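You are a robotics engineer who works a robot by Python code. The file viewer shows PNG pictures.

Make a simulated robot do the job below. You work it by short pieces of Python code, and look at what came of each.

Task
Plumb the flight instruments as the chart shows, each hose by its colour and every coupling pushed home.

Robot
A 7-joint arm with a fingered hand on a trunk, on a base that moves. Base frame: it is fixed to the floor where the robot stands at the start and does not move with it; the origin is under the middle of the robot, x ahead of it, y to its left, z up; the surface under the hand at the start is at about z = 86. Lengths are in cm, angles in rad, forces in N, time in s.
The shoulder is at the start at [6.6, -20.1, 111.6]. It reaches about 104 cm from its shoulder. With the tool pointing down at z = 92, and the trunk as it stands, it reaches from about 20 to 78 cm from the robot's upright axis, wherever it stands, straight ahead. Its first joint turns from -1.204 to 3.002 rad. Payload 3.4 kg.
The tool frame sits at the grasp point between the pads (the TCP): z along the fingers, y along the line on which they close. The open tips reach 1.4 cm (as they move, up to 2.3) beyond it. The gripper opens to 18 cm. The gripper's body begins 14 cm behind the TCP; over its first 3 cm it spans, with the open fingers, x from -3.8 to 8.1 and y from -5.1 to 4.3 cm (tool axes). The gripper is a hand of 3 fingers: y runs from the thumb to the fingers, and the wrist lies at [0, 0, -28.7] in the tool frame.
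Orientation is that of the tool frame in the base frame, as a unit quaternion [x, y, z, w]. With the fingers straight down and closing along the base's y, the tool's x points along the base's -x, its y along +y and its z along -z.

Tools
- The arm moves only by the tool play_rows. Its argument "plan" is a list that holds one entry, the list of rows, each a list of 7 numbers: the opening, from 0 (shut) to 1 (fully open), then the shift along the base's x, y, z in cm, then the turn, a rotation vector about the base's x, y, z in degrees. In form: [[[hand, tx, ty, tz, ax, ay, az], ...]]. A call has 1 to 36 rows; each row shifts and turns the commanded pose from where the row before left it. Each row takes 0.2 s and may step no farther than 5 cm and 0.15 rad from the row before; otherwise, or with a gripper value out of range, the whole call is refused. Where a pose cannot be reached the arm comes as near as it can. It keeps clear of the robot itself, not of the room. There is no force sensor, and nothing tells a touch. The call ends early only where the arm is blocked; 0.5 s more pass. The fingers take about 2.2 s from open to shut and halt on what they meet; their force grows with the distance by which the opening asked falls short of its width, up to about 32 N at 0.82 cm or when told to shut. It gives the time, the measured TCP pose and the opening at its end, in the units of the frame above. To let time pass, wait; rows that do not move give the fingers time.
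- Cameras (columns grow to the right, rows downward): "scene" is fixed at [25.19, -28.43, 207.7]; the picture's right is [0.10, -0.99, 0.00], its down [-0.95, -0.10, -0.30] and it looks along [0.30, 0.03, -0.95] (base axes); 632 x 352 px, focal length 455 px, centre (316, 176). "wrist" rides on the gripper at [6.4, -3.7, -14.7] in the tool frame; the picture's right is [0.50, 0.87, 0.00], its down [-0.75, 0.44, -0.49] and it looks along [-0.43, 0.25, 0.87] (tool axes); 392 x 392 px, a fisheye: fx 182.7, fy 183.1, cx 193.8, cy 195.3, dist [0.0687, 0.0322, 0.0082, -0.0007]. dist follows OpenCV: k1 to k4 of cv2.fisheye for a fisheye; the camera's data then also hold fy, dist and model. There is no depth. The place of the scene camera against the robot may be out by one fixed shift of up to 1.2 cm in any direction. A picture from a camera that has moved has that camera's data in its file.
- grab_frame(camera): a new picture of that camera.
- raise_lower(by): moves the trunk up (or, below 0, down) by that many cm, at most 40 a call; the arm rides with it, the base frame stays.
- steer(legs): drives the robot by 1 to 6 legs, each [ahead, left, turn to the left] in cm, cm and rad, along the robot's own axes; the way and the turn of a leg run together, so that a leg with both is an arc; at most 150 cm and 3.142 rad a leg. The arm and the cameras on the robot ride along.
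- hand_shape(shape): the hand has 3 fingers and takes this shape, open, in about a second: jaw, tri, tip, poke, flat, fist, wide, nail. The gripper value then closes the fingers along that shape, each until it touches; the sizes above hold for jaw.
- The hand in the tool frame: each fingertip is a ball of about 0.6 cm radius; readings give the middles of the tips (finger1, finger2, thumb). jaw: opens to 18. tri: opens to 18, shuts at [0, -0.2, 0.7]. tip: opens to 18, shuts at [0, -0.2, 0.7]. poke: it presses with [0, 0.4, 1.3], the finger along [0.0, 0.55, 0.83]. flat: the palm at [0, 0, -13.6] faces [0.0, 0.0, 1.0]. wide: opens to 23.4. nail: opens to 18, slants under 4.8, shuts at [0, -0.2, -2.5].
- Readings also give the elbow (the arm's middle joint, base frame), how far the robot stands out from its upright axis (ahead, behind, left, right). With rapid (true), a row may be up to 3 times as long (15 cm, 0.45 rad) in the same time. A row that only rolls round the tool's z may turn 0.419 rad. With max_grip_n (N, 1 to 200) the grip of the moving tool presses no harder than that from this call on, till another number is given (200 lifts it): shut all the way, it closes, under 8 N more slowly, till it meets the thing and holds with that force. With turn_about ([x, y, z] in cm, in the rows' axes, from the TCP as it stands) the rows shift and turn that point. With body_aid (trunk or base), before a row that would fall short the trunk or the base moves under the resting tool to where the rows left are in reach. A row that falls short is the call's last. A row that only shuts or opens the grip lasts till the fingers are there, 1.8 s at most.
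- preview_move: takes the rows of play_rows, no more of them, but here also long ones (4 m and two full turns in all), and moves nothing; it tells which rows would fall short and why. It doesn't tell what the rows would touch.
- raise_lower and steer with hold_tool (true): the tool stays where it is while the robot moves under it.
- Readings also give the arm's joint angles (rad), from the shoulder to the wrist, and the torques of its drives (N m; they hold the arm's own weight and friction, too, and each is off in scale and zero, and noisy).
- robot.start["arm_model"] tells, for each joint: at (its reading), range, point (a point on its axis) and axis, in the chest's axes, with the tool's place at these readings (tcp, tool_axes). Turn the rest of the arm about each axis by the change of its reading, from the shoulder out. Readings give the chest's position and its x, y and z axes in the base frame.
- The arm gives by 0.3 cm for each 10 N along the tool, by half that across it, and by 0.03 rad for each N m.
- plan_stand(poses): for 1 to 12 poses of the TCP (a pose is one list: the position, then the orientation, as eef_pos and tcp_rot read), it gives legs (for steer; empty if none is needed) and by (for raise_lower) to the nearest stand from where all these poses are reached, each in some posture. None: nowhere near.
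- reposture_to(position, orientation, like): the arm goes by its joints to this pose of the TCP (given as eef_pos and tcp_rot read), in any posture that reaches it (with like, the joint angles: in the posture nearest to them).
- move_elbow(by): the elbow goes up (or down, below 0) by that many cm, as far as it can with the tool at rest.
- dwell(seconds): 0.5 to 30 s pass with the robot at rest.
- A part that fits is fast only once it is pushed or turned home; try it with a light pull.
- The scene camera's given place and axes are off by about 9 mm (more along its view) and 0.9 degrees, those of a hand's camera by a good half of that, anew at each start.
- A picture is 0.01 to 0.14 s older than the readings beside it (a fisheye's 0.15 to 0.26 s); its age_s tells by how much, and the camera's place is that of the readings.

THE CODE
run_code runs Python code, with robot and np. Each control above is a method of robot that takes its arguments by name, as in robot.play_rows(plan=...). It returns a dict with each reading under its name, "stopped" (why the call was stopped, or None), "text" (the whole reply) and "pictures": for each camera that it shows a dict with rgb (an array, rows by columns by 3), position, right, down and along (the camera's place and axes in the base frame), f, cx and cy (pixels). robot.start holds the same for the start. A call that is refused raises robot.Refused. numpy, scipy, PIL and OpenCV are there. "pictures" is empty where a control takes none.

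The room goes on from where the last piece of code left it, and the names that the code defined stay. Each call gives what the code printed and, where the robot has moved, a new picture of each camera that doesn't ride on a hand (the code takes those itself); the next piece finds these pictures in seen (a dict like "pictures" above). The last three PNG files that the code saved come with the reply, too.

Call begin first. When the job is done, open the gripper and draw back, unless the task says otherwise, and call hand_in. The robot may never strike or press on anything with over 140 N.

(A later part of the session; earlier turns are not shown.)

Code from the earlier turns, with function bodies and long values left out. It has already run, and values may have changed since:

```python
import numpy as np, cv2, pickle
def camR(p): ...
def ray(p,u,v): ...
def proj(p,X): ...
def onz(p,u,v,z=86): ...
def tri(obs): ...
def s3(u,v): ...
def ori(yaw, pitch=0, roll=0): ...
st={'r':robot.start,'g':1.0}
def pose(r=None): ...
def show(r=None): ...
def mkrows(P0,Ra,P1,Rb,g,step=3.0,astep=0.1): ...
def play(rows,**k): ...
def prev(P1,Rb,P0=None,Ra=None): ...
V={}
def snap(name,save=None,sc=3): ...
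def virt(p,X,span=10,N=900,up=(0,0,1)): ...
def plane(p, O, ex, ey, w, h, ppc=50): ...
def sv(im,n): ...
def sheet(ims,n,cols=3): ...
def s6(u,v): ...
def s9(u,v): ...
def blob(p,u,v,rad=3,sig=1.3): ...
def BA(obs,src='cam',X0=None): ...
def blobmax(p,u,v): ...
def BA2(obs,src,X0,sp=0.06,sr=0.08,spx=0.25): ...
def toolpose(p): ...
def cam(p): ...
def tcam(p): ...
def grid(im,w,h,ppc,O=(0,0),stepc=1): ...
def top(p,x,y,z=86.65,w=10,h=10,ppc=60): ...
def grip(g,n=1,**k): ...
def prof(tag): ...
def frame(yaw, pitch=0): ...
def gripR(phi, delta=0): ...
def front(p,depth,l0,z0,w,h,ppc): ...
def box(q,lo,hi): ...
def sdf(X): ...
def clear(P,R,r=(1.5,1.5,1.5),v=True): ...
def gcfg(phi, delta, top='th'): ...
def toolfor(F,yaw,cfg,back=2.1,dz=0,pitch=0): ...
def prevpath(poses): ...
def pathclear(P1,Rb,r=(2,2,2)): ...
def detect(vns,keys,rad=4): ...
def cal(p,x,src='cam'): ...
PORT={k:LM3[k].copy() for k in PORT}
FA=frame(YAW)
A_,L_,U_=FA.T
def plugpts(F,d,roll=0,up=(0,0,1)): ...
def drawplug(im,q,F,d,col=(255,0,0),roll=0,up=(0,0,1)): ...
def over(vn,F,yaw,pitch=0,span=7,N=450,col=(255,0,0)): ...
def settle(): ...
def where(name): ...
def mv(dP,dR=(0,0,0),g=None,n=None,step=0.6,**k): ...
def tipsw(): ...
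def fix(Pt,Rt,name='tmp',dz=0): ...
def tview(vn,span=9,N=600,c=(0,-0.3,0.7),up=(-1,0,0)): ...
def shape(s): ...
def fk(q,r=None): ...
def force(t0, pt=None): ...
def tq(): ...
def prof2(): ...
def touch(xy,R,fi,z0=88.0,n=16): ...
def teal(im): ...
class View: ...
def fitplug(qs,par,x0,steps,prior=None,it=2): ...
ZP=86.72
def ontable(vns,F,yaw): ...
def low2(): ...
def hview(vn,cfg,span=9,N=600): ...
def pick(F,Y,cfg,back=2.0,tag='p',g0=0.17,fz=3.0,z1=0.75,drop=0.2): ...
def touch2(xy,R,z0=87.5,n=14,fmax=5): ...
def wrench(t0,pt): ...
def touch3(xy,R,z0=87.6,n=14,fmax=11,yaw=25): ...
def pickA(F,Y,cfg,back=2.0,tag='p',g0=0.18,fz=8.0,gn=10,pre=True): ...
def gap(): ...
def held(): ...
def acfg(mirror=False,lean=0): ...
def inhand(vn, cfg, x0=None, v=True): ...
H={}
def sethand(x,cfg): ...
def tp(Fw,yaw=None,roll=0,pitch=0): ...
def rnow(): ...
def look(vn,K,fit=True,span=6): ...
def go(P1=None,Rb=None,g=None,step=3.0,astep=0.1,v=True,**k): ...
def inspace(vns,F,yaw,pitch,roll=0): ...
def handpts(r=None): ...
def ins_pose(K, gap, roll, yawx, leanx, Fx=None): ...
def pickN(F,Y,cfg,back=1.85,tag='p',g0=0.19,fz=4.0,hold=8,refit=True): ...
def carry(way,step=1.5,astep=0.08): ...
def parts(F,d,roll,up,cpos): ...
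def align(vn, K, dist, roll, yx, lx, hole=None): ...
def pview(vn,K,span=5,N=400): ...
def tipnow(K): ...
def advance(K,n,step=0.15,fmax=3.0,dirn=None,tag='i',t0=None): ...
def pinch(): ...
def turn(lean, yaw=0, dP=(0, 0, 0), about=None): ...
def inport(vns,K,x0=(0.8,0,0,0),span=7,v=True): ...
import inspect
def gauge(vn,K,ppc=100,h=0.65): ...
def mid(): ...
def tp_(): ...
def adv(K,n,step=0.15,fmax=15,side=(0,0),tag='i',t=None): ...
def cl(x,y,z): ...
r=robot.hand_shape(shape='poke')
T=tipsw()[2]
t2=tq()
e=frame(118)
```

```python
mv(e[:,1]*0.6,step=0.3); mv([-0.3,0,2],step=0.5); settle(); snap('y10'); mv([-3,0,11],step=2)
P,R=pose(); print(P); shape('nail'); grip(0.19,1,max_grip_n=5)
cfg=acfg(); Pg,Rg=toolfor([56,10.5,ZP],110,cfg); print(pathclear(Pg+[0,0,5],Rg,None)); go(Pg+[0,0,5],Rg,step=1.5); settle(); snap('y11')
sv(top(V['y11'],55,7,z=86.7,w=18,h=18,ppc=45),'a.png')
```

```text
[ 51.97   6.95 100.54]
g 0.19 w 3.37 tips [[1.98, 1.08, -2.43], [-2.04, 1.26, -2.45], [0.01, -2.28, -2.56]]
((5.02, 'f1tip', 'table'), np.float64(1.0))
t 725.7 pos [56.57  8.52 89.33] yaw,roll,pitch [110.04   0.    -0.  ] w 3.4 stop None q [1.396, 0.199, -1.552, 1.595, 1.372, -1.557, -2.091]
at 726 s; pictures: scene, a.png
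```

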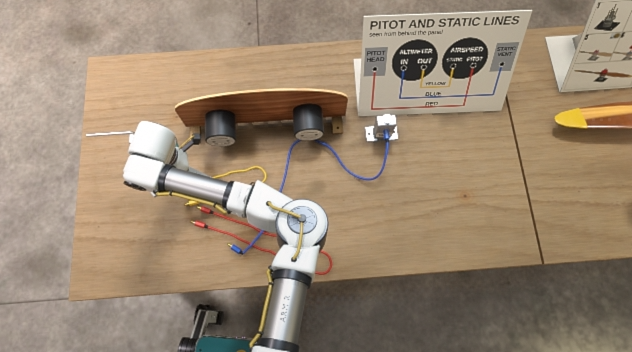

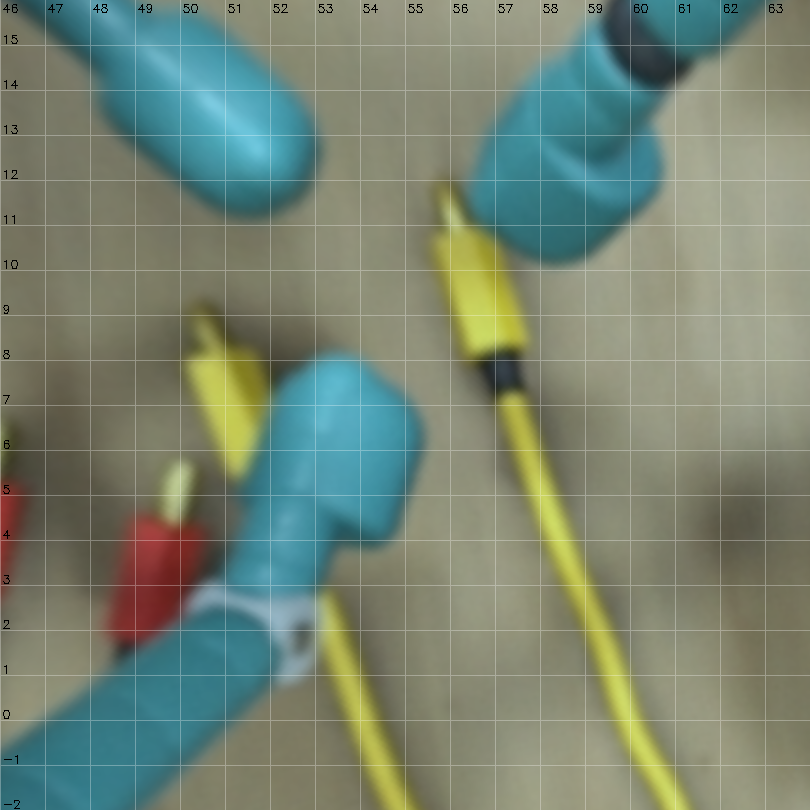

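```python
F,Y=ontable(['y11'],[56.25,10.7],107)
pickN(F,Y,cfg,back=1.85)
x,Fh,dh,im=inhand('p3',cfg,[1.95,-0.2,0.25,-0.6,0,2.0]); sv(im,'b.png')
```

```text
plug [56.26  10.562] 107.59907318783576 378.26371688839447
[(4.05, 'cam', 'alt'), (6.35, 'th', 'alt'), (6.71, 'th', 'head')]
g 0.19 w 3.4 tips [[1.98, 1.08, -2.43], [-1.96, 1.1, -2.55], [0.01, -2.28, -2.56]]
fix [0.199 0.009 0.041] [-0.066 -0.055 -0.183]
plug [56.299 10.534] 107.28063340953904 358.1006695295768
shift [ 0.039 -0.028  0.   ] -0.318439778296721
4 [ 0.968 -0.515  5.113] [86.706 86.807 86.838]
g 0 w 1.93 tips [[1.3, 0.82, -2.46], [-1.32, 0.83, -2.44], [-0.09, -1.58, -2.49]]
g 0 w 1.92 tips [[1.13, 0.7, -2.61], [-1.09, 0.69, -2.58], [0.0, -1.61, -2.66]]
[1.211 0.316 3.738] [[-2.895  1.167 -0.007]
 [-0.675  1.158 -0.048]
 [-1.764 -1.142  0.046]]
g 0 w 1.73 tips [[1.05, 0.6, -2.66], [-1.09, 0.69, -2.58], [-0.01, -1.49, -2.58]]
p3 F [ 1.786 -0.183  0.169] yaw,pitch,roll [-6.829 -0.197  8.07 ] cost 593.6 mid [0.015 0.027 0.1  ]
at 736 s; pictures: scene, a.png, b.png
```

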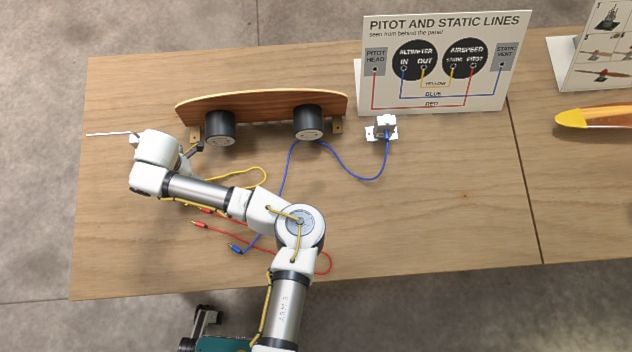

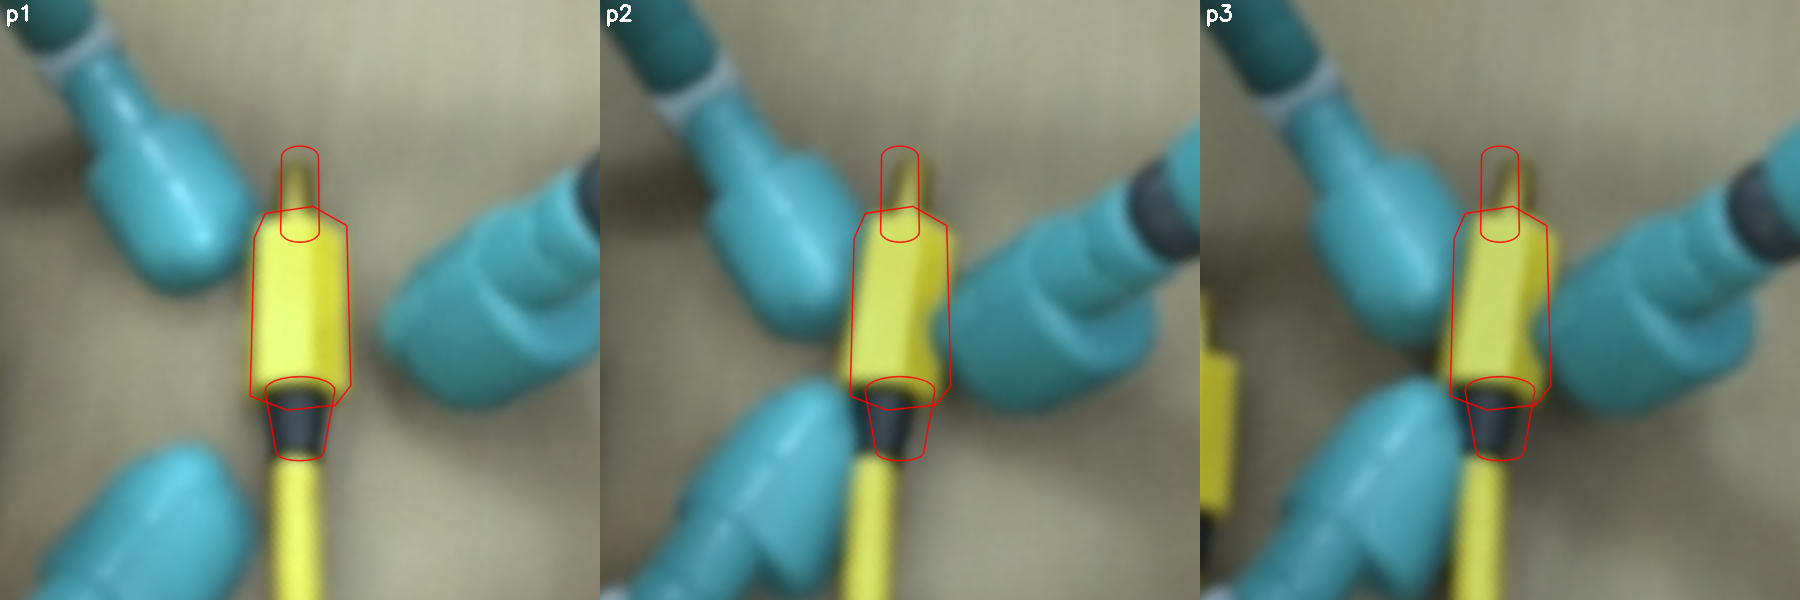

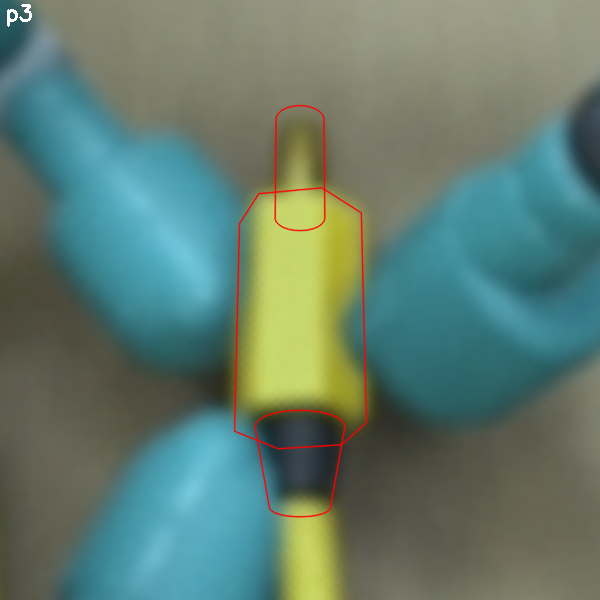

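```python
grip(0,1,max_grip_n=12); mv([0,0,1.5],step=0.8); settle(); print(st['r']['grip_width'],st['r']['fingertips']); snap('p4')
x,Fh,dh,im=inhand('p4',cfg,x); sethand(x,cfg); sv(im,'b.png')
K='STA'
for ro in (30,40):
  for gp in (1.6,0.9):
    for yx,lx in ((0,0),(6,6),(8,12)):
        P1,R1=ins_pose(K,gp,ro,yx,lx); print(ro,gp,yx,lx,clear(P1,R1,None,False)[:3])
```

```text
g 0 w 1.61 tips [[1.05, 0.6, -2.66], [-1.02, 0.66, -2.56], [-0.01, -1.49, -2.58]]
1.51 [[0.92, 0.73, -2.62], [-0.81, 0.66, -2.58], [0.01, -1.4, -2.59]]
p4 F [ 1.986 -0.273  0.222] yaw,pitch,roll [-10.057   4.041  17.151] cost 697.0 mid [-0.032  0.098  0.095]
30 1.6 0 0 [(0.83, 'f2', 'asi'), (0.85, 'f2tip', 'asi'), (1.85, 'thtip', 'asi')]
30 1.6 6 6 [(1.16, 'f2tip', 'asi'), (1.43, 'f2', 'asi'), (1.68, 'thtip', 'asi')]
30 1.6 8 12 [(1.28, 'f2tip', 'asi'), (1.68, 'thtip', 'asi'), (1.78, 'f2', 'asi')]
30 0.9 0 0 [(0.29, 'f2tip', 'asi'), (0.53, 'f2', 'asi'), (1.15, 'thtip', 'asi')]
30 0.9 6 6 [(0.46, 'f2tip', 'asi'), (0.98, 'thtip', 'asi'), (1.02, 'f2', 'asi')]
30 0.9 8 12 [(0.58, 'f2tip', 'asi'), (0.98, 'thtip', 'asi'), (1.34, 'f2', 'asi')]
40 1.6 0 0 [(0.83, 'f2', 'asi'), (0.85, 'f2tip', 'asi'), (1.85, 'thtip', 'asi')]
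40 1.6 6 6 [(1.16, 'f2tip', 'asi'), (1.43, 'f2', 'asi'), (1.68, 'thtip', 'asi')]
40 1.6 8 12 [(1.28, 'f2tip', 'asi'), (1.68, 'thtip', 'asi'), (1.79, 'f2', 'asi')]
40 0.9 0 0 [(0.29, 'f2tip', 'asi'), (0.52, 'f2', 'asi'), (1.15, 'thtip', 'asi')]
40 0.9 6 6 [(0.46, 'f2tip', 'asi'), (0.98, 'thtip', 'asi'), (1.02, 'f2', 'asi')]
40 0.9 8 12 [(0.58, 'f2tip', 'asi'), (0.98, 'thtip', 'asi'), (1.34, 'f2', 'asi')]
at 738 s; pictures: scene, b.png
```

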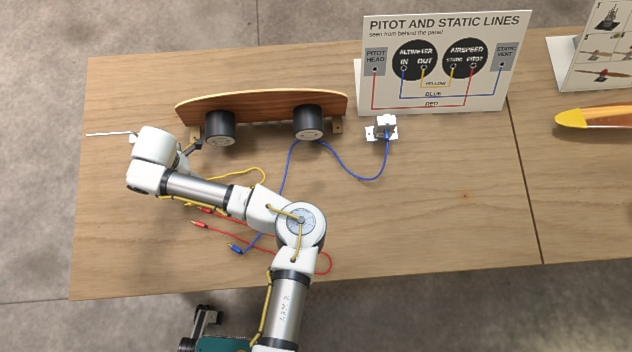

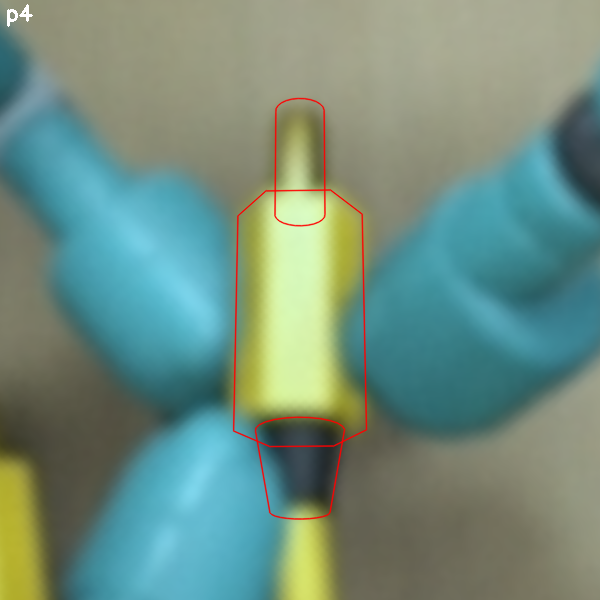

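```python
grip(0,1,max_grip_n=8)
way=[tp([56.5,8,95],90),tp([58.5,-2,97],62),tp([60.5,-12,97],35)]
prevpath(way); carry(way); snap('p5'); x,Fh,dh,im=inhand('p5',cfg,x); sethand(x,cfg); sv(im,'b.png'); sv(cv2.resize(V['p5']['rgb'],None,fx=2,fy=2,interpolation=cv2.INTER_CUBIC),'a.png')
```

```text
g 0 w 1.42 tips [[0.92, 0.73, -2.62], [-0.81, 0.66, -2.58], [-0.04, -1.58, -2.57]]
3 every row is in reach
fingertips at the last pose, as now bent (base frame): [[57.4, -13.0, 97.1], [58.7, -11.9, 97.0], [59.6, -14.0, 96.9]]
1.45 [[0.92, 0.73, -2.62], [-0.81, 0.66, -2.58], [-0.04, -1.58, -2.57]]
1.45 [[0.92, 0.73, -2.62], [-0.81, 0.66, -2.58], [-0.04, -1.58, -2.57]]
1.45 [[0.92, 0.73, -2.62], [-0.81, 0.66, -2.58], [-0.04, -1.58, -2.57]]
p5 F [ 2.003 -0.269  0.257] yaw,pitch,roll [-10.388   5.315  22.123] cost 727.4 mid [-0.007  0.007  0.085]
at 744 s; pictures: scene, b.png, a.png
```

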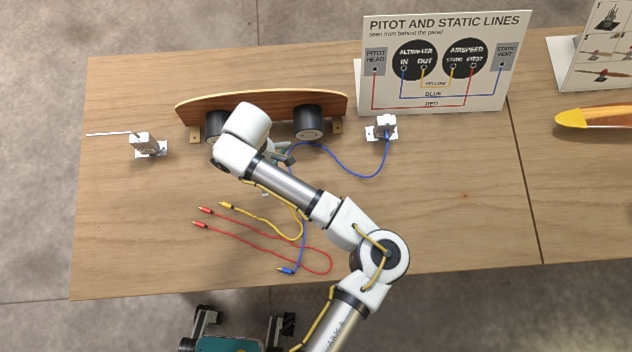

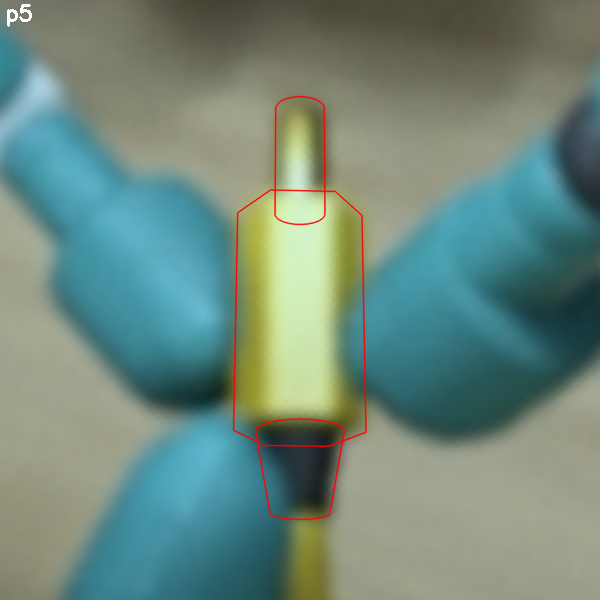

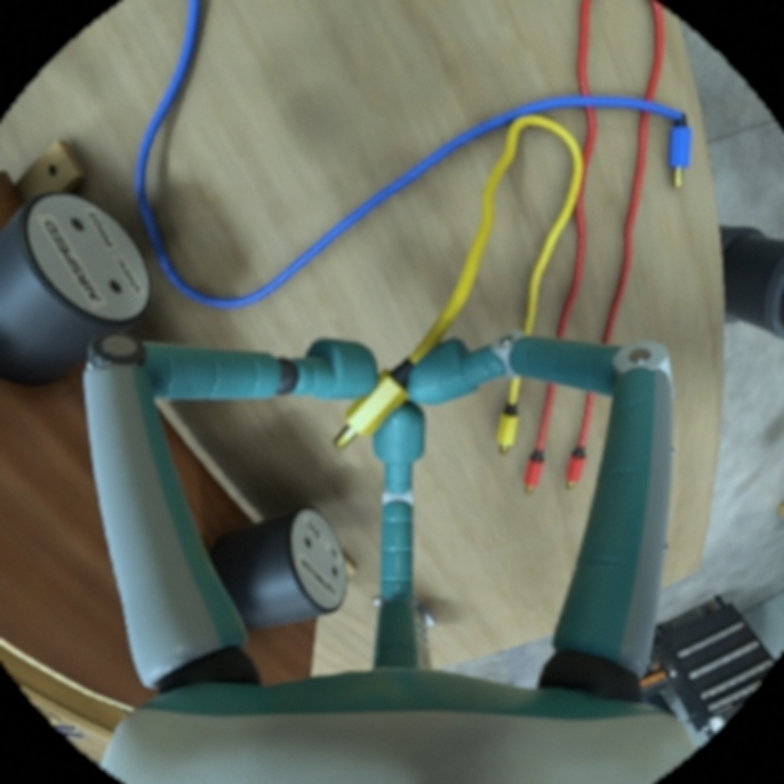

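```python
ROLL=30
way=[tp([63,-17,96],15,10),tp(PORT[K]-A_*5+U_*0.5,None,ROLL)]
prevpath(way); carry(way); rel,dw,hole,im=look('s0',K,span=9); sv(im,'b.png'); sv(cv2.resize(V['s0']['rgb'],None,fx=2,fy=2,interpolation=cv2.INTER_CUBIC),'a.png'); show()
```

```text
2 every row is in reach
fingertips at the last pose, as now bent (base frame): [[63.1, -21.9, 93.4], [64.8, -21.5, 93.1], [64.7, -23.5, 94.2]]
1.45 [[0.92, 0.73, -2.62], [-0.81, 0.66, -2.58], [-0.04, -1.58, -2.57]]
1.42 [[0.86, 0.69, -2.61], [-0.81, 0.66, -2.58], [-0.04, -1.58, -2.57]]
s0 F [ 2.012 -0.372  0.24 ] yaw,pitch,roll [-12.752   6.12   18.475] cost 670.6 mid [ 0.008 -0.003  0.082]
tip rel [-3.609 -0.079  0.508] yaw,pitch [-1.485  2.409] hole seen at [0.    0.128 0.036] w 1.42
t 748.2 pos [ 64.05 -23.39  91.08] yaw,roll,pitch [ 21.26 -28.46 -10.5 ] w 1.42 stop None q [1.491, 0.469, -1.719, 1.522, 1.223, -1.834, -0.836]
at 748 s; pictures: scene, b.png, a.png
```

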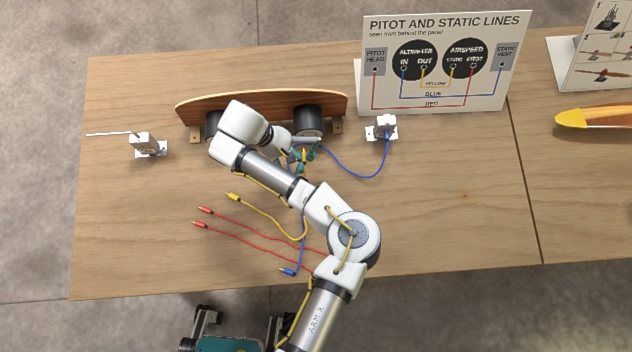

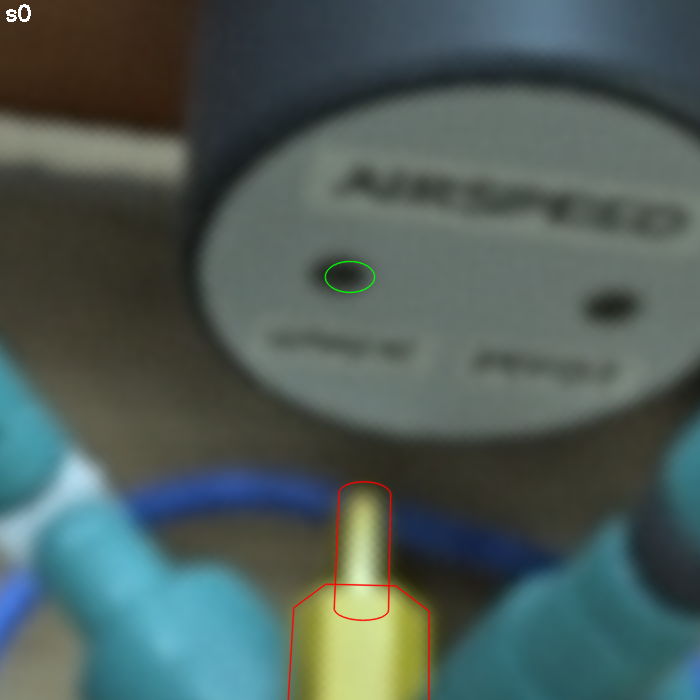

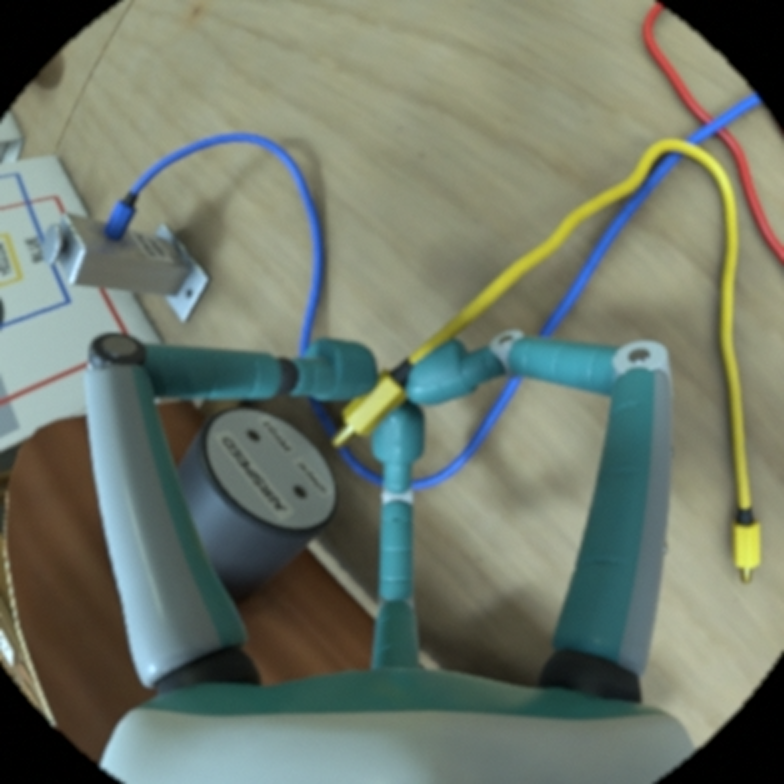

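```python
src=inspect.getsource(inhand).replace('return 2*((c[1]/0.1)**2+((c[2]-0.25)/0.15)**2)','return 2*((c[1]/0.1)**2+((c[2]-ZH[0])/ZH[1])**2)')
ZH=[0.22,0.04]; exec(src)
x,Fh,dh,im0=inhand('s0',cfg,H['x']+[-.15,0,.25,0,0,0]); sethand(x,cfg)
rel,dw,hole,im=look('s1',K,fit=False,span=9)
for yx,lx in ((0,0),(3,5),(3,8),(5,10)):
    P1,R1=ins_pose(K,1.1,ROLL,yx,lx); print(yx,lx,clear(P1,R1,None,False)[:3])
align('s1',K,0.9,ROLL,3,7,hole)
rel,dw,hole,im2=look('s2',K,span=6); sheet([im,im2],'a.png',2); show()
```

```text
s0 F [ 1.896 -0.393  0.417] yaw,pitch,roll [-11.908   4.077  20.49 ] cost 691.1 mid [ 0.008 -0.003  0.082]
tip rel [-3.708 -0.028  0.645] yaw,pitch [-1.782  0.22 ] hole seen at [-0.     0.134  0.043] w 1.42
0 0 [(0.48, 'f2tip', 'asi'), (0.63, 'f2', 'asi'), (1.15, 'thtip', 'asi')]
3 5 [(0.56, 'f2tip', 'asi'), (0.95, 'f2', 'asi'), (1.06, 'thtip', 'asi')]
3 8 [(0.58, 'f2tip', 'asi'), (1.05, 'f2', 'asi'), (1.08, 'thtip', 'asi')]
5 10 [(0.65, 'f2tip', 'asi'), (1.02, 'thtip', 'asi'), (1.22, 'f2', 'asi')]
move [ 3.174 -0.363 -0.88 ] [ 0.653 -4.294  7.879]
s2 F [ 1.879 -0.385  0.451] yaw,pitch,roll [-11.737   5.161  18.531] cost 769.1 mid [-0.01  -0.007  0.075]
tip rel [-0.877  0.02   0.107] yaw,pitch [6.478 5.476] hole seen at [0.    0.116 0.037] w 1.41
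t 750.8 pos [ 67.31 -23.24  90.28] yaw,roll,pitch [ 26.5  -29.67  -5.68] w 1.41 stop None q [1.484, 0.485, -1.747, 1.536, 1.112, -1.726, -0.922]
at 751 s; pictures: scene, a.png
```

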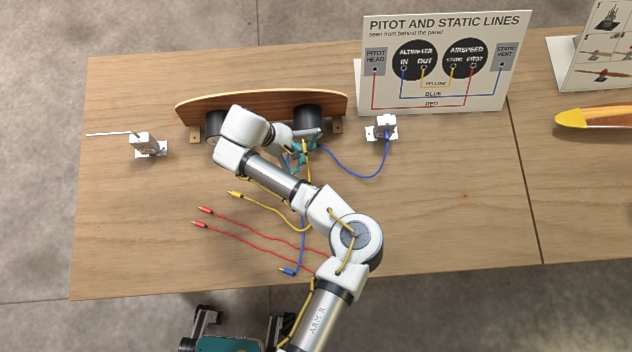

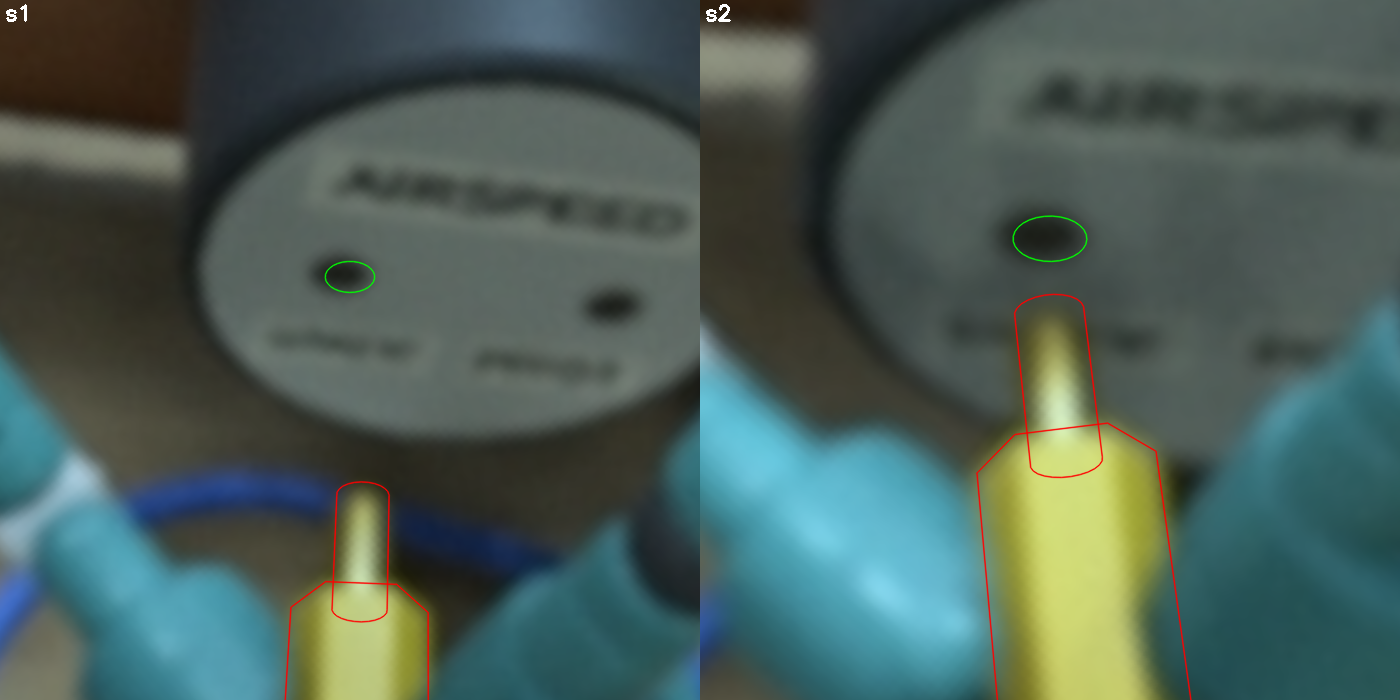

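```python
mv(L_*0.08-U_*0.05+A_*0.45); settle(); t0=tq()
advance(K,8,step=0.15,fmax=2.5,t0=t0); print(tp_())
```

```text
0 tip [-0.263  0.062 -0.129] f [-0.067  0.163 -0.22 ] 1.41
1 tip [-0.105  0.218  0.161] f [-0.471  0.014 -0.249] 1.41
2 tip [ 0.006  0.158 -0.069] f [-0.426  0.16   0.29 ] 1.41
3 tip [ 0.263  0.297 -0.019] f [-0.498 -0.34  -0.807] 1.4
4 tip [0.386 0.002 0.031] f [-1.863 -0.118  0.718] 1.39
5 tip [0.37  0.107 0.123] f [-3.283 -0.725 -0.291] 1.32
[[-4.12, 0.33, -0.85], [-2.55, 0.72, -0.95], [-2.61, -1.31, 0.17]]
at 756 s; pictures: scene, a.png
```

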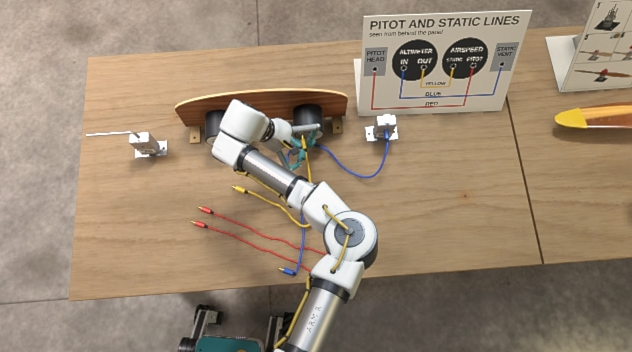

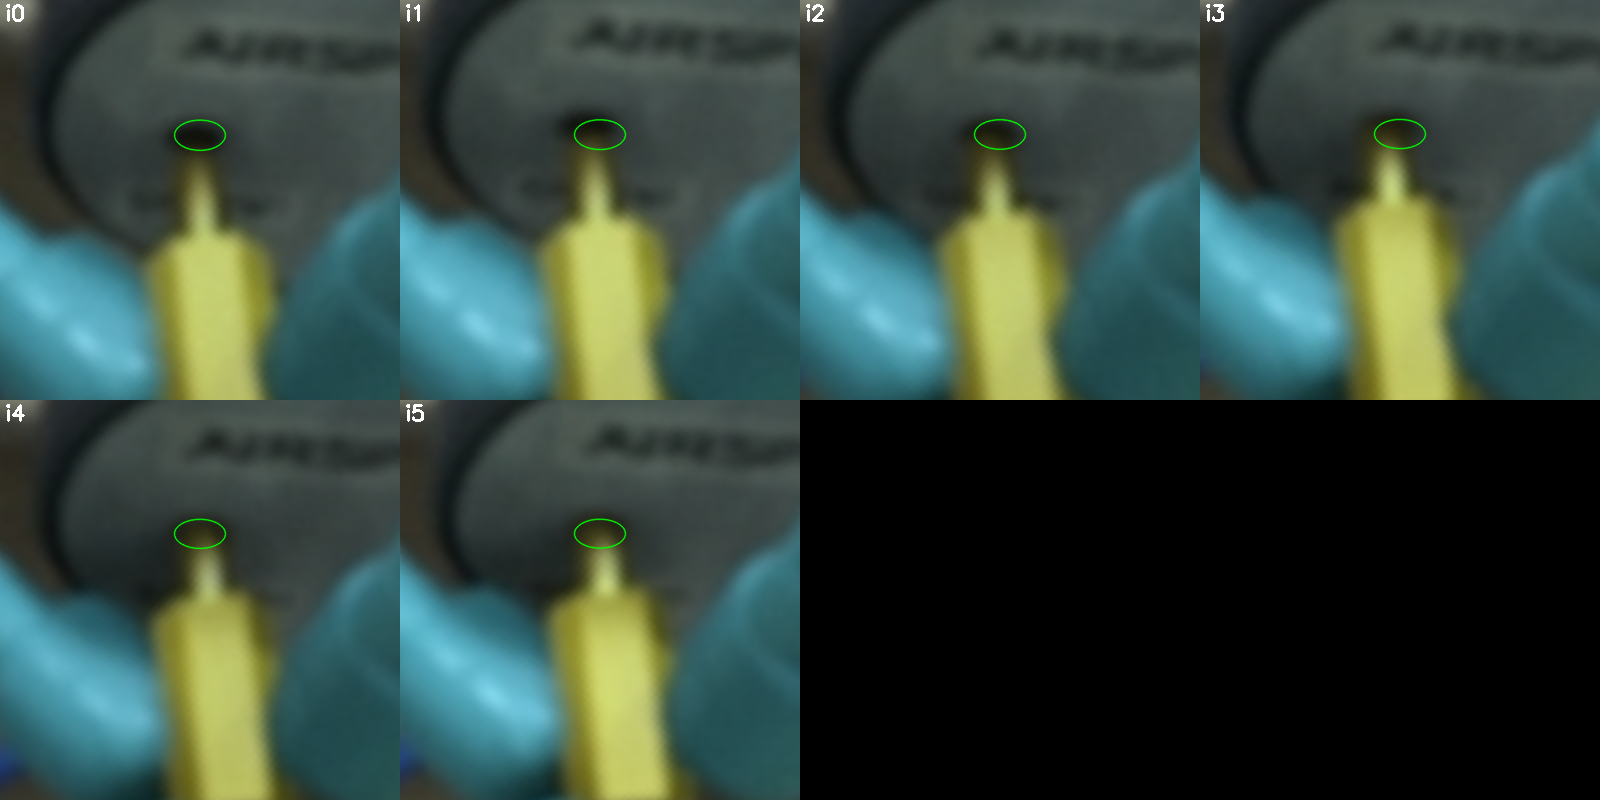

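```python
ims=[gauge('i5',K)]
for i in range(3):
    m=(mid()-PORT[K])@FA; d=np.array([0,-0.05,-0.22])-m; d[0]=0; d=np.clip(d*0.5,-0.15,0.15)
    turn(6,0,dP=FA@d+A_*0.03,about=mid()); print(FA.T@force(t0),tp_(),st['r']['grip_width']); snap('l%d'%i); ims.append(gauge('l%d'%i,K))
sheet(ims,'a.png',4); show(); P,R=pose(); clear(P,R,None)
```

```text
[-3.815 -1.293 -0.751] [[-4.0, 0.51, -0.7], [-2.58, 0.91, -0.88], [-2.63, -1.14, 0.2]] 1.3
[-3.999 -2.082 -0.956] [[-3.88, 0.46, -0.92], [-2.43, 0.85, -1.04], [-2.51, -1.15, 0.04]] 1.33
[-4.481 -2.841 -1.129] [[-4.01, 0.54, -1.08], [-2.6, 0.99, -0.95], [-2.7, -0.96, -0.15]] 1.21
t 759.5 pos [ 69.1  -22.39  90.17] yaw,roll,pitch [ 26.34 -29.78  11.93] w 1.21 stop None q [1.461, 0.639, -1.772, 1.766, 0.869, -1.511, -0.841]
[(0.88, 'f2tip', 'asi'), (1.29, 'thtip', 'asi'), (1.58, 'f2', 'asi'), (2.13, 'th', 'asi'), (3.41, 'f1tip', 'asi'), (5.22, 'f1tip', 'table')]
at 759 s; pictures: scene, a.png
```

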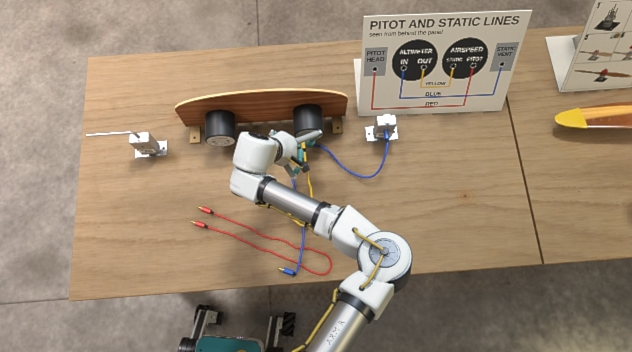

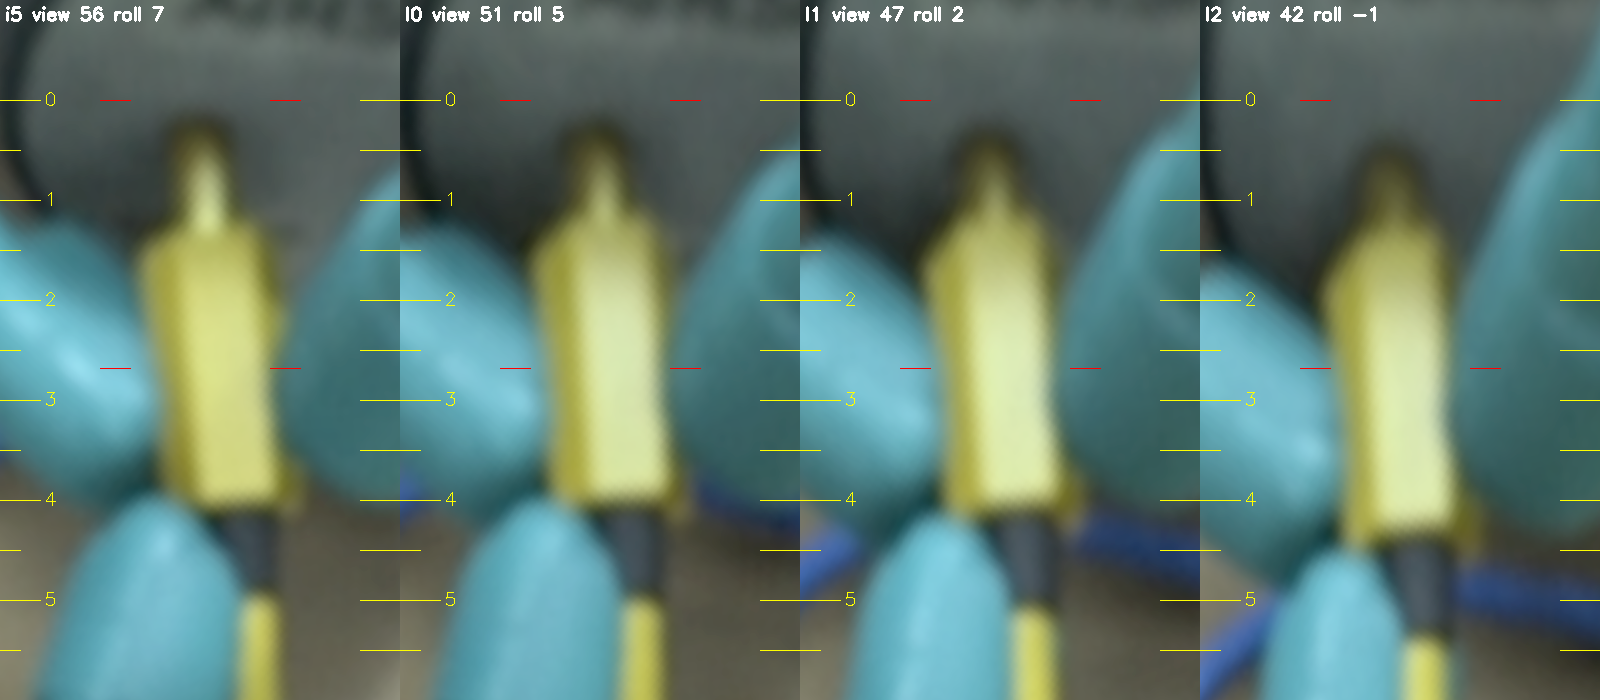

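```python
grip(0,1,max_grip_n=16); print(FA.T@force(t0),tp_())
mv(U_*0.2); print(FA.T@force(t0),tp_())
adv(K,6,step=0.15,fmax=12,side=(0.0,0.02),tag='m',t=t0)
```

```text
g 0 w 1.13 tips [[0.72, 0.76, -2.85], [-0.46, 0.65, -2.54], [0.04, -1.35, -2.49]]
[-4.065 -2.54  -2.094] [[-4.07, 0.72, -1.01], [-2.87, 0.95, -1.01], [-2.8, -0.92, -0.15]]
[-5.032 -1.672 -2.36 ] [[-4.05, 0.83, -0.92], [-2.85, 1.06, -0.91], [-2.78, -0.81, -0.06]]
0 [[-4.0, 0.83, -0.95], [-2.8, 1.06, -0.94], [-2.73, -0.81, -0.09]] f [-6.752 -2.001 -1.679] 1.14
1 [[-3.75, 0.62, -0.78], [-2.57, 0.79, -0.77], [-2.48, -1.02, 0.08]] f [-5.791 -2.286 -2.725] 1.14
2 [[-3.88, 0.56, -0.81], [-2.52, 0.79, -0.78], [-2.43, -1.01, 0.08]] f [-8.79  -2.262 -1.257] 1.14
3 [[-3.77, 0.63, -0.83], [-2.41, 0.86, -0.8], [-2.33, -0.94, 0.06]] f [-9.453 -2.277 -1.028] 1.14
4 [[-3.84, 0.62, -0.81], [-2.56, 0.96, -0.85], [-2.36, -0.89, 0.02]] f [-11.918  -2.272  -2.065] 1.14
5 [[-3.71, 0.74, -0.89], [-2.47, 0.97, -0.89], [-2.23, -0.88, -0.03]] f [-14.326  -3.064  -1.881] 1.17
at 764 s; pictures: scene, a.png
```

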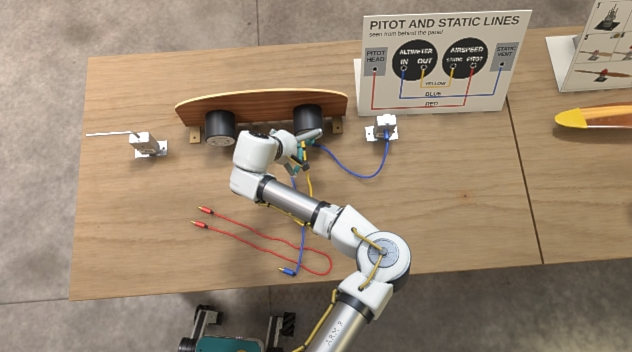

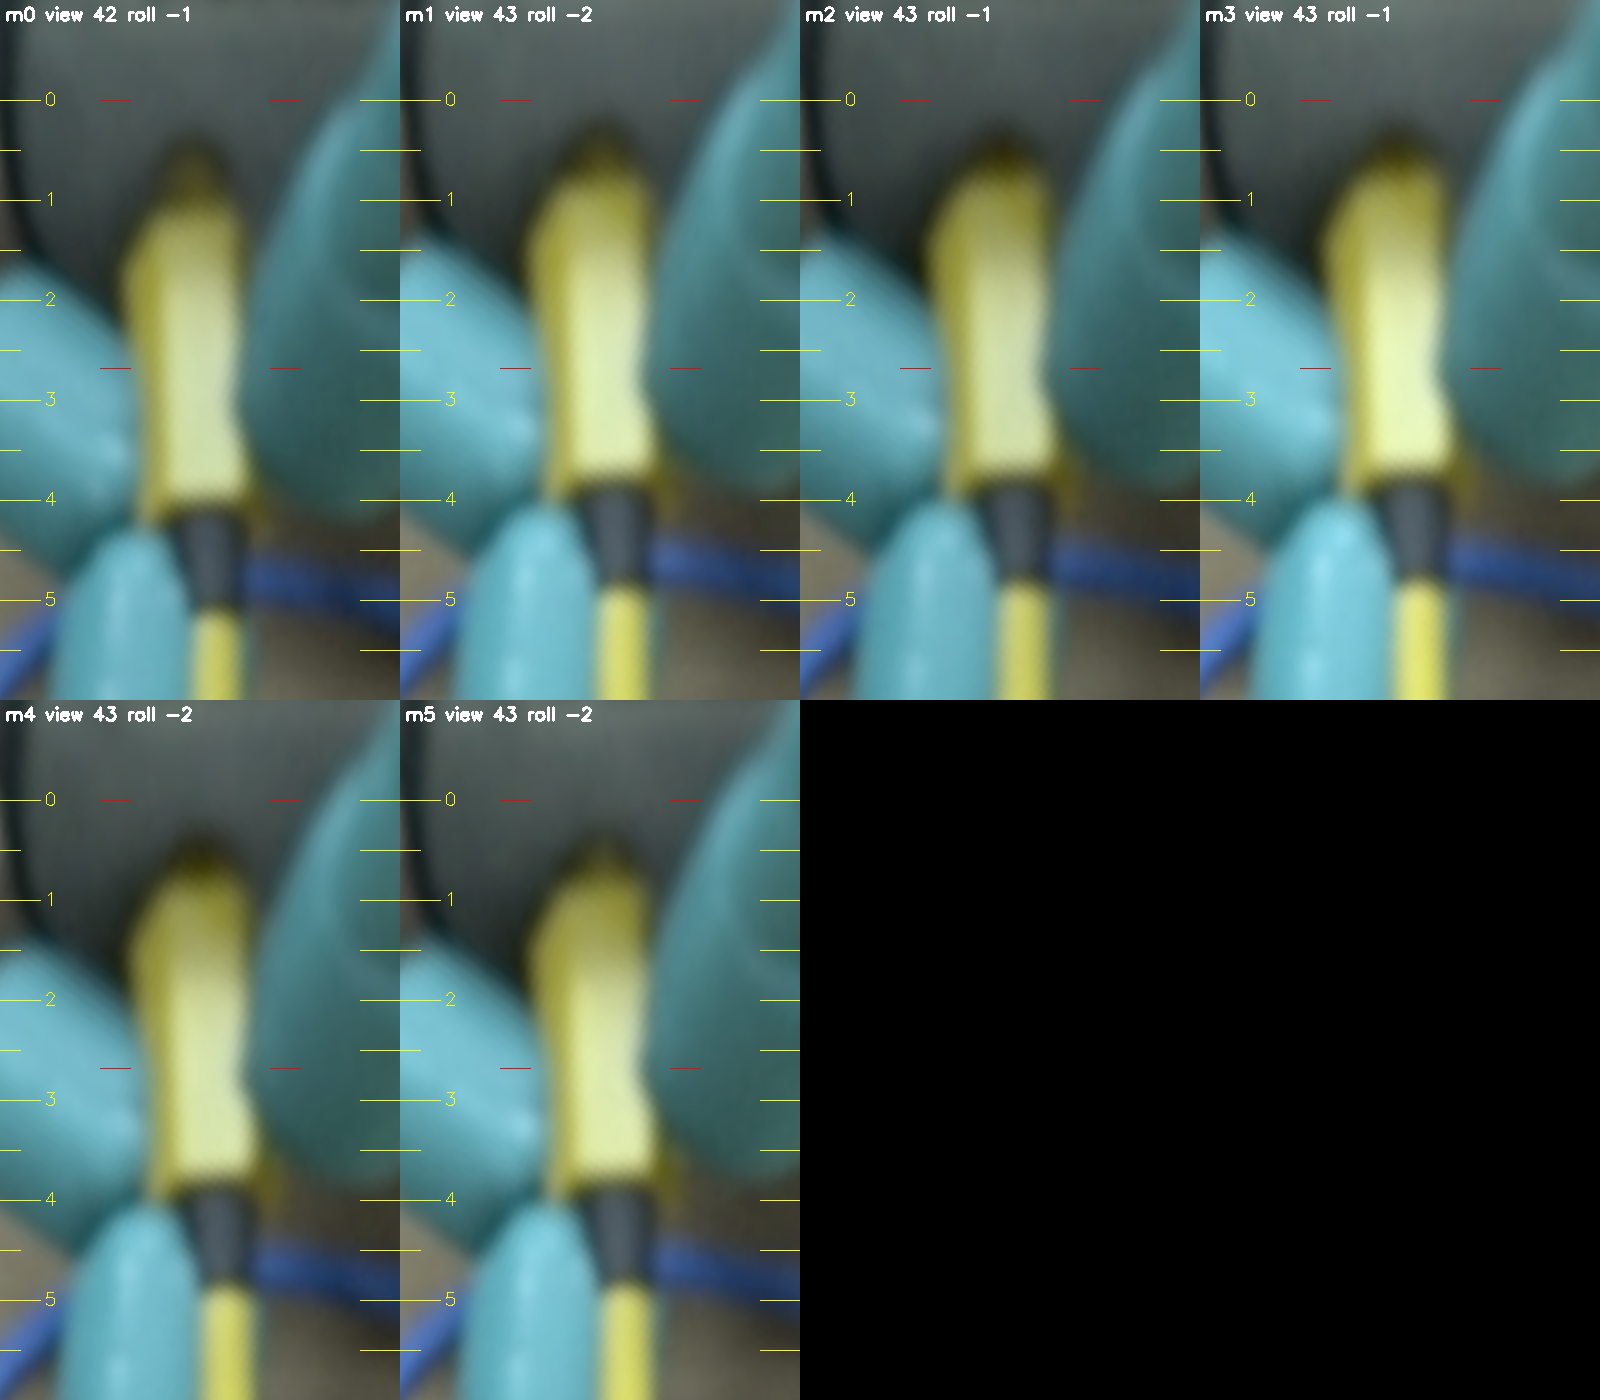

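```python
def swing(yaw,pitch,dP=(0,0,0),about=None):
    # turn hand and plug about the hole: yaw left, pitch nose-up (deg)
    P,R=pose(); rv=U_*yaw-L_*pitch; c=PORT[K]+A_*0.2 if about is None else about
    n=int(max(1,np.ceil(np.linalg.norm(rv)/2)))
    return play([[st['g'],*(np.array(dP)/n),*(rv/n)]]*n,turn_about=[float(v) for v in c-P])
mv(-A_*0.35); print(FA.T@force(t0))
swing(-4.5,-3,dP=-L_*0.08-U_*0.05); print(FA.T@force(t0),tp_()); P,R=pose(); clear(P,R,None)
adv(K,5,step=0.15,fmax=13,tag='m',t=t0)
```

```text
[-6.676 -3.154 -3.206]
[-5.98  -1.786 -2.069] [[-3.58, 0.9, -0.75], [-2.37, 1.06, -0.76], [-2.32, -0.73, 0.13]]
[(0.54, 'f2tip', 'asi'), (0.88, 'thtip', 'asi'), (1.21, 'f2', 'asi'), (1.68, 'th', 'asi'), (2.98, 'f1tip', 'asi'), (5.09, 'f2', 'panel')]
0 [[-3.53, 0.88, -0.75], [-2.36, 1.04, -0.74], [-2.26, -0.74, 0.12]] f [-8.543 -2.285 -1.456] 1.16
1 [[-3.33, 0.95, -0.63], [-2.29, 1.16, -0.51], [-2.06, -0.68, 0.25]] f [-10.871  -2.115  -1.242] 1.16
2 [[-3.31, 0.94, -0.64], [-2.27, 1.16, -0.52], [-2.05, -0.68, 0.24]] f [-11.693  -2.105  -0.975] 1.16
3 [[-3.52, 0.86, -0.6], [-2.36, 1.06, -0.56], [-2.13, -0.78, 0.2]] f [-14.4    -2.713  -0.976] 1.17
at 768 s; pictures: scene, a.png
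```

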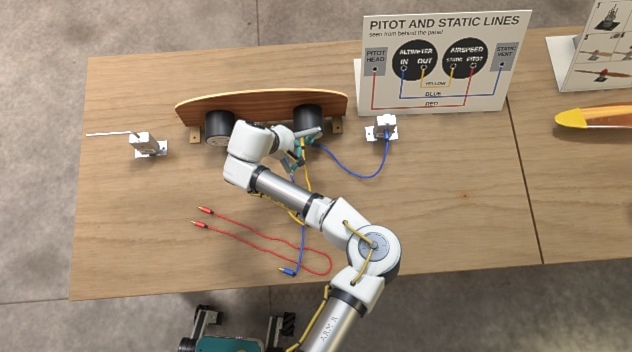

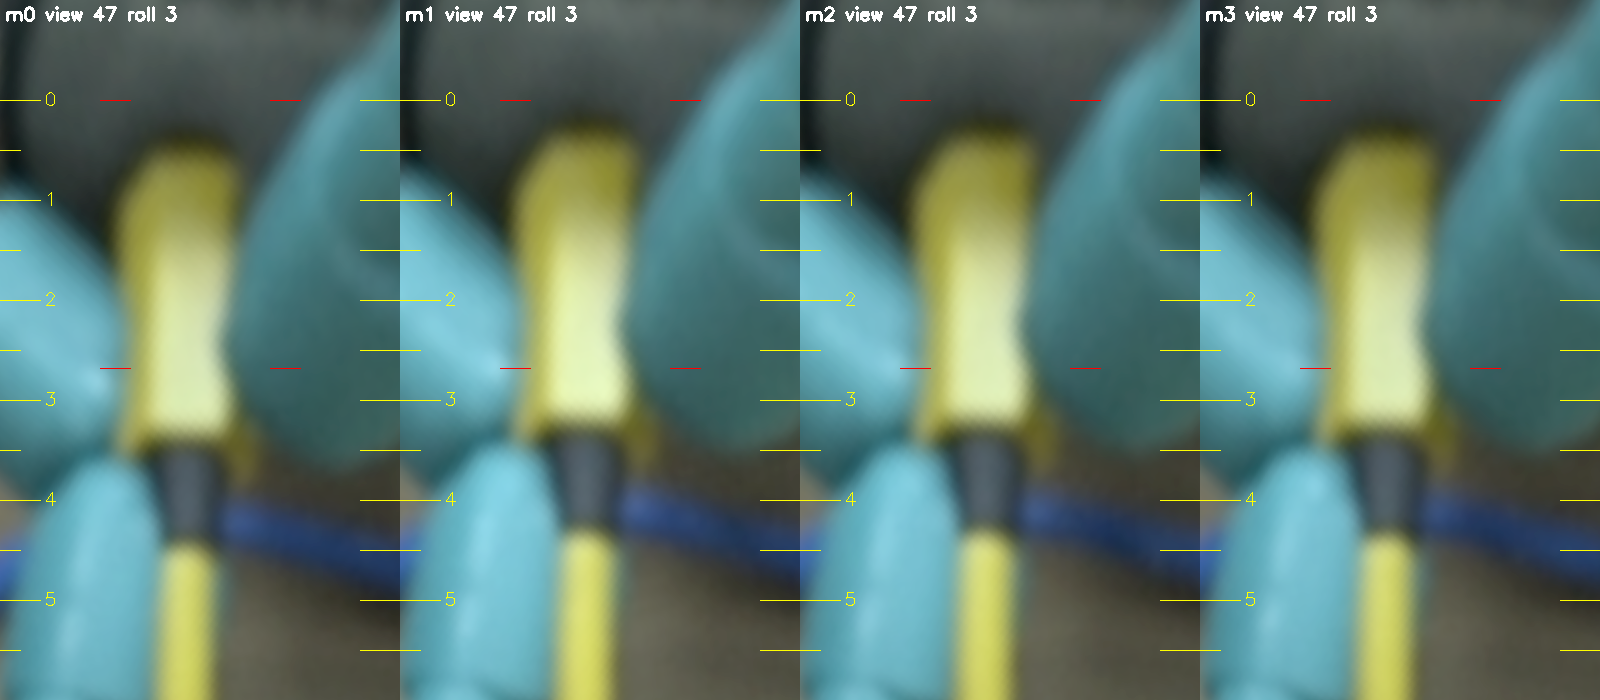

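```python
mv(-A_*0.6); print(FA.T@force(t0)); grip(0,1,max_grip_n=8)
for i in range(3):
    turn(6,0,dP=(0,0,0),about=mid()); print(FA.T@force(t0),tp_(),st['r']['grip_width'])
swing(0,-2); print(FA.T@force(t0),tp_()); P,R=pose(); clear(P,R,None); show(); snap('l3')
grip(0,1,max_grip_n=22)
adv(K,7,step=0.15,fmax=16,tag='m',t=t0)
```

```text
[-4.514 -2.882 -2.006]
g 0 w 1.08 tips [[0.81, 0.68, -2.79], [-0.38, 0.74, -2.53], [0.05, -1.45, -2.48]]
[-6.505 -1.444 -1.446] [[-3.49, 0.94, -0.69], [-2.29, 1.18, -0.66], [-2.21, -0.69, 0.28]] 1.01
[-5.499 -1.291 -0.617] [[-3.41, 0.8, -0.76], [-2.35, 1.18, -0.56], [-2.21, -0.79, 0.25]] 1.01
[-4.837 -1.344  0.275] [[-3.42, 0.89, -0.65], [-2.4, 1.31, -0.35], [-2.24, -0.68, 0.42]] 1.03
[-5.334 -0.908 -0.852] [[-3.52, 0.73, -0.61], [-2.5, 1.16, -0.34], [-2.3, -0.83, 0.43]]
[(0.98, 'f2tip', 'asi'), (1.1, 'thtip', 'asi'), (2.01, 'f2', 'asi'), (2.14, 'th', 'asi'), (2.92, 'f1tip', 'asi'), (5.6, 'f1tip', 'table')]
t 773.1 pos [ 69.87 -21.84  90.92] yaw,roll,pitch [ 24.91 -28.22  24.59] w 1.03 stop None q [1.415, 0.757, -1.772, 1.885, 0.674, -1.346, -0.777]
g 0 w 1.02 tips [[0.81, 0.7, -2.76], [-0.32, 0.73, -2.49], [-0.05, -1.29, -2.56]]
0 [[-3.7, 0.76, -0.55], [-2.53, 1.06, -0.49], [-2.34, -0.7, 0.53]] f [-6.583 -1.208 -0.899] 1.03
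1 [[-3.6, 0.67, -0.68], [-2.43, 0.97, -0.62], [-2.25, -0.8, 0.39]] f [-10.263  -1.922  -0.375] 1.04
2 [[-3.32, 0.81, -0.53], [-2.14, 1.11, -0.47], [-1.97, -0.65, 0.54]] f [-7.823 -2.366 -0.901] 1.04
3 [[-3.15, 0.93, -0.64], [-1.98, 1.22, -0.58], [-1.81, -0.54, 0.43]] f [-8.23  -2.365 -0.859] 1.04
4 [[-3.14, 0.92, -0.63], [-1.96, 1.21, -0.57], [-1.79, -0.56, 0.44]] f [-10.832  -2.312  -0.357] 1.04
5 [[-3.11, 0.92, -0.63], [-2.14, 1.27, -0.5], [-1.77, -0.55, 0.44]] f [-12.256  -2.898  -0.663] 1.04
6 [[-3.2, 0.73, -0.73], [-2.22, 1.08, -0.49], [-1.93, -0.76, 0.48]] f [-15.5    -2.424   0.082] 1.08
at 777 s; pictures: scene, a.png
```

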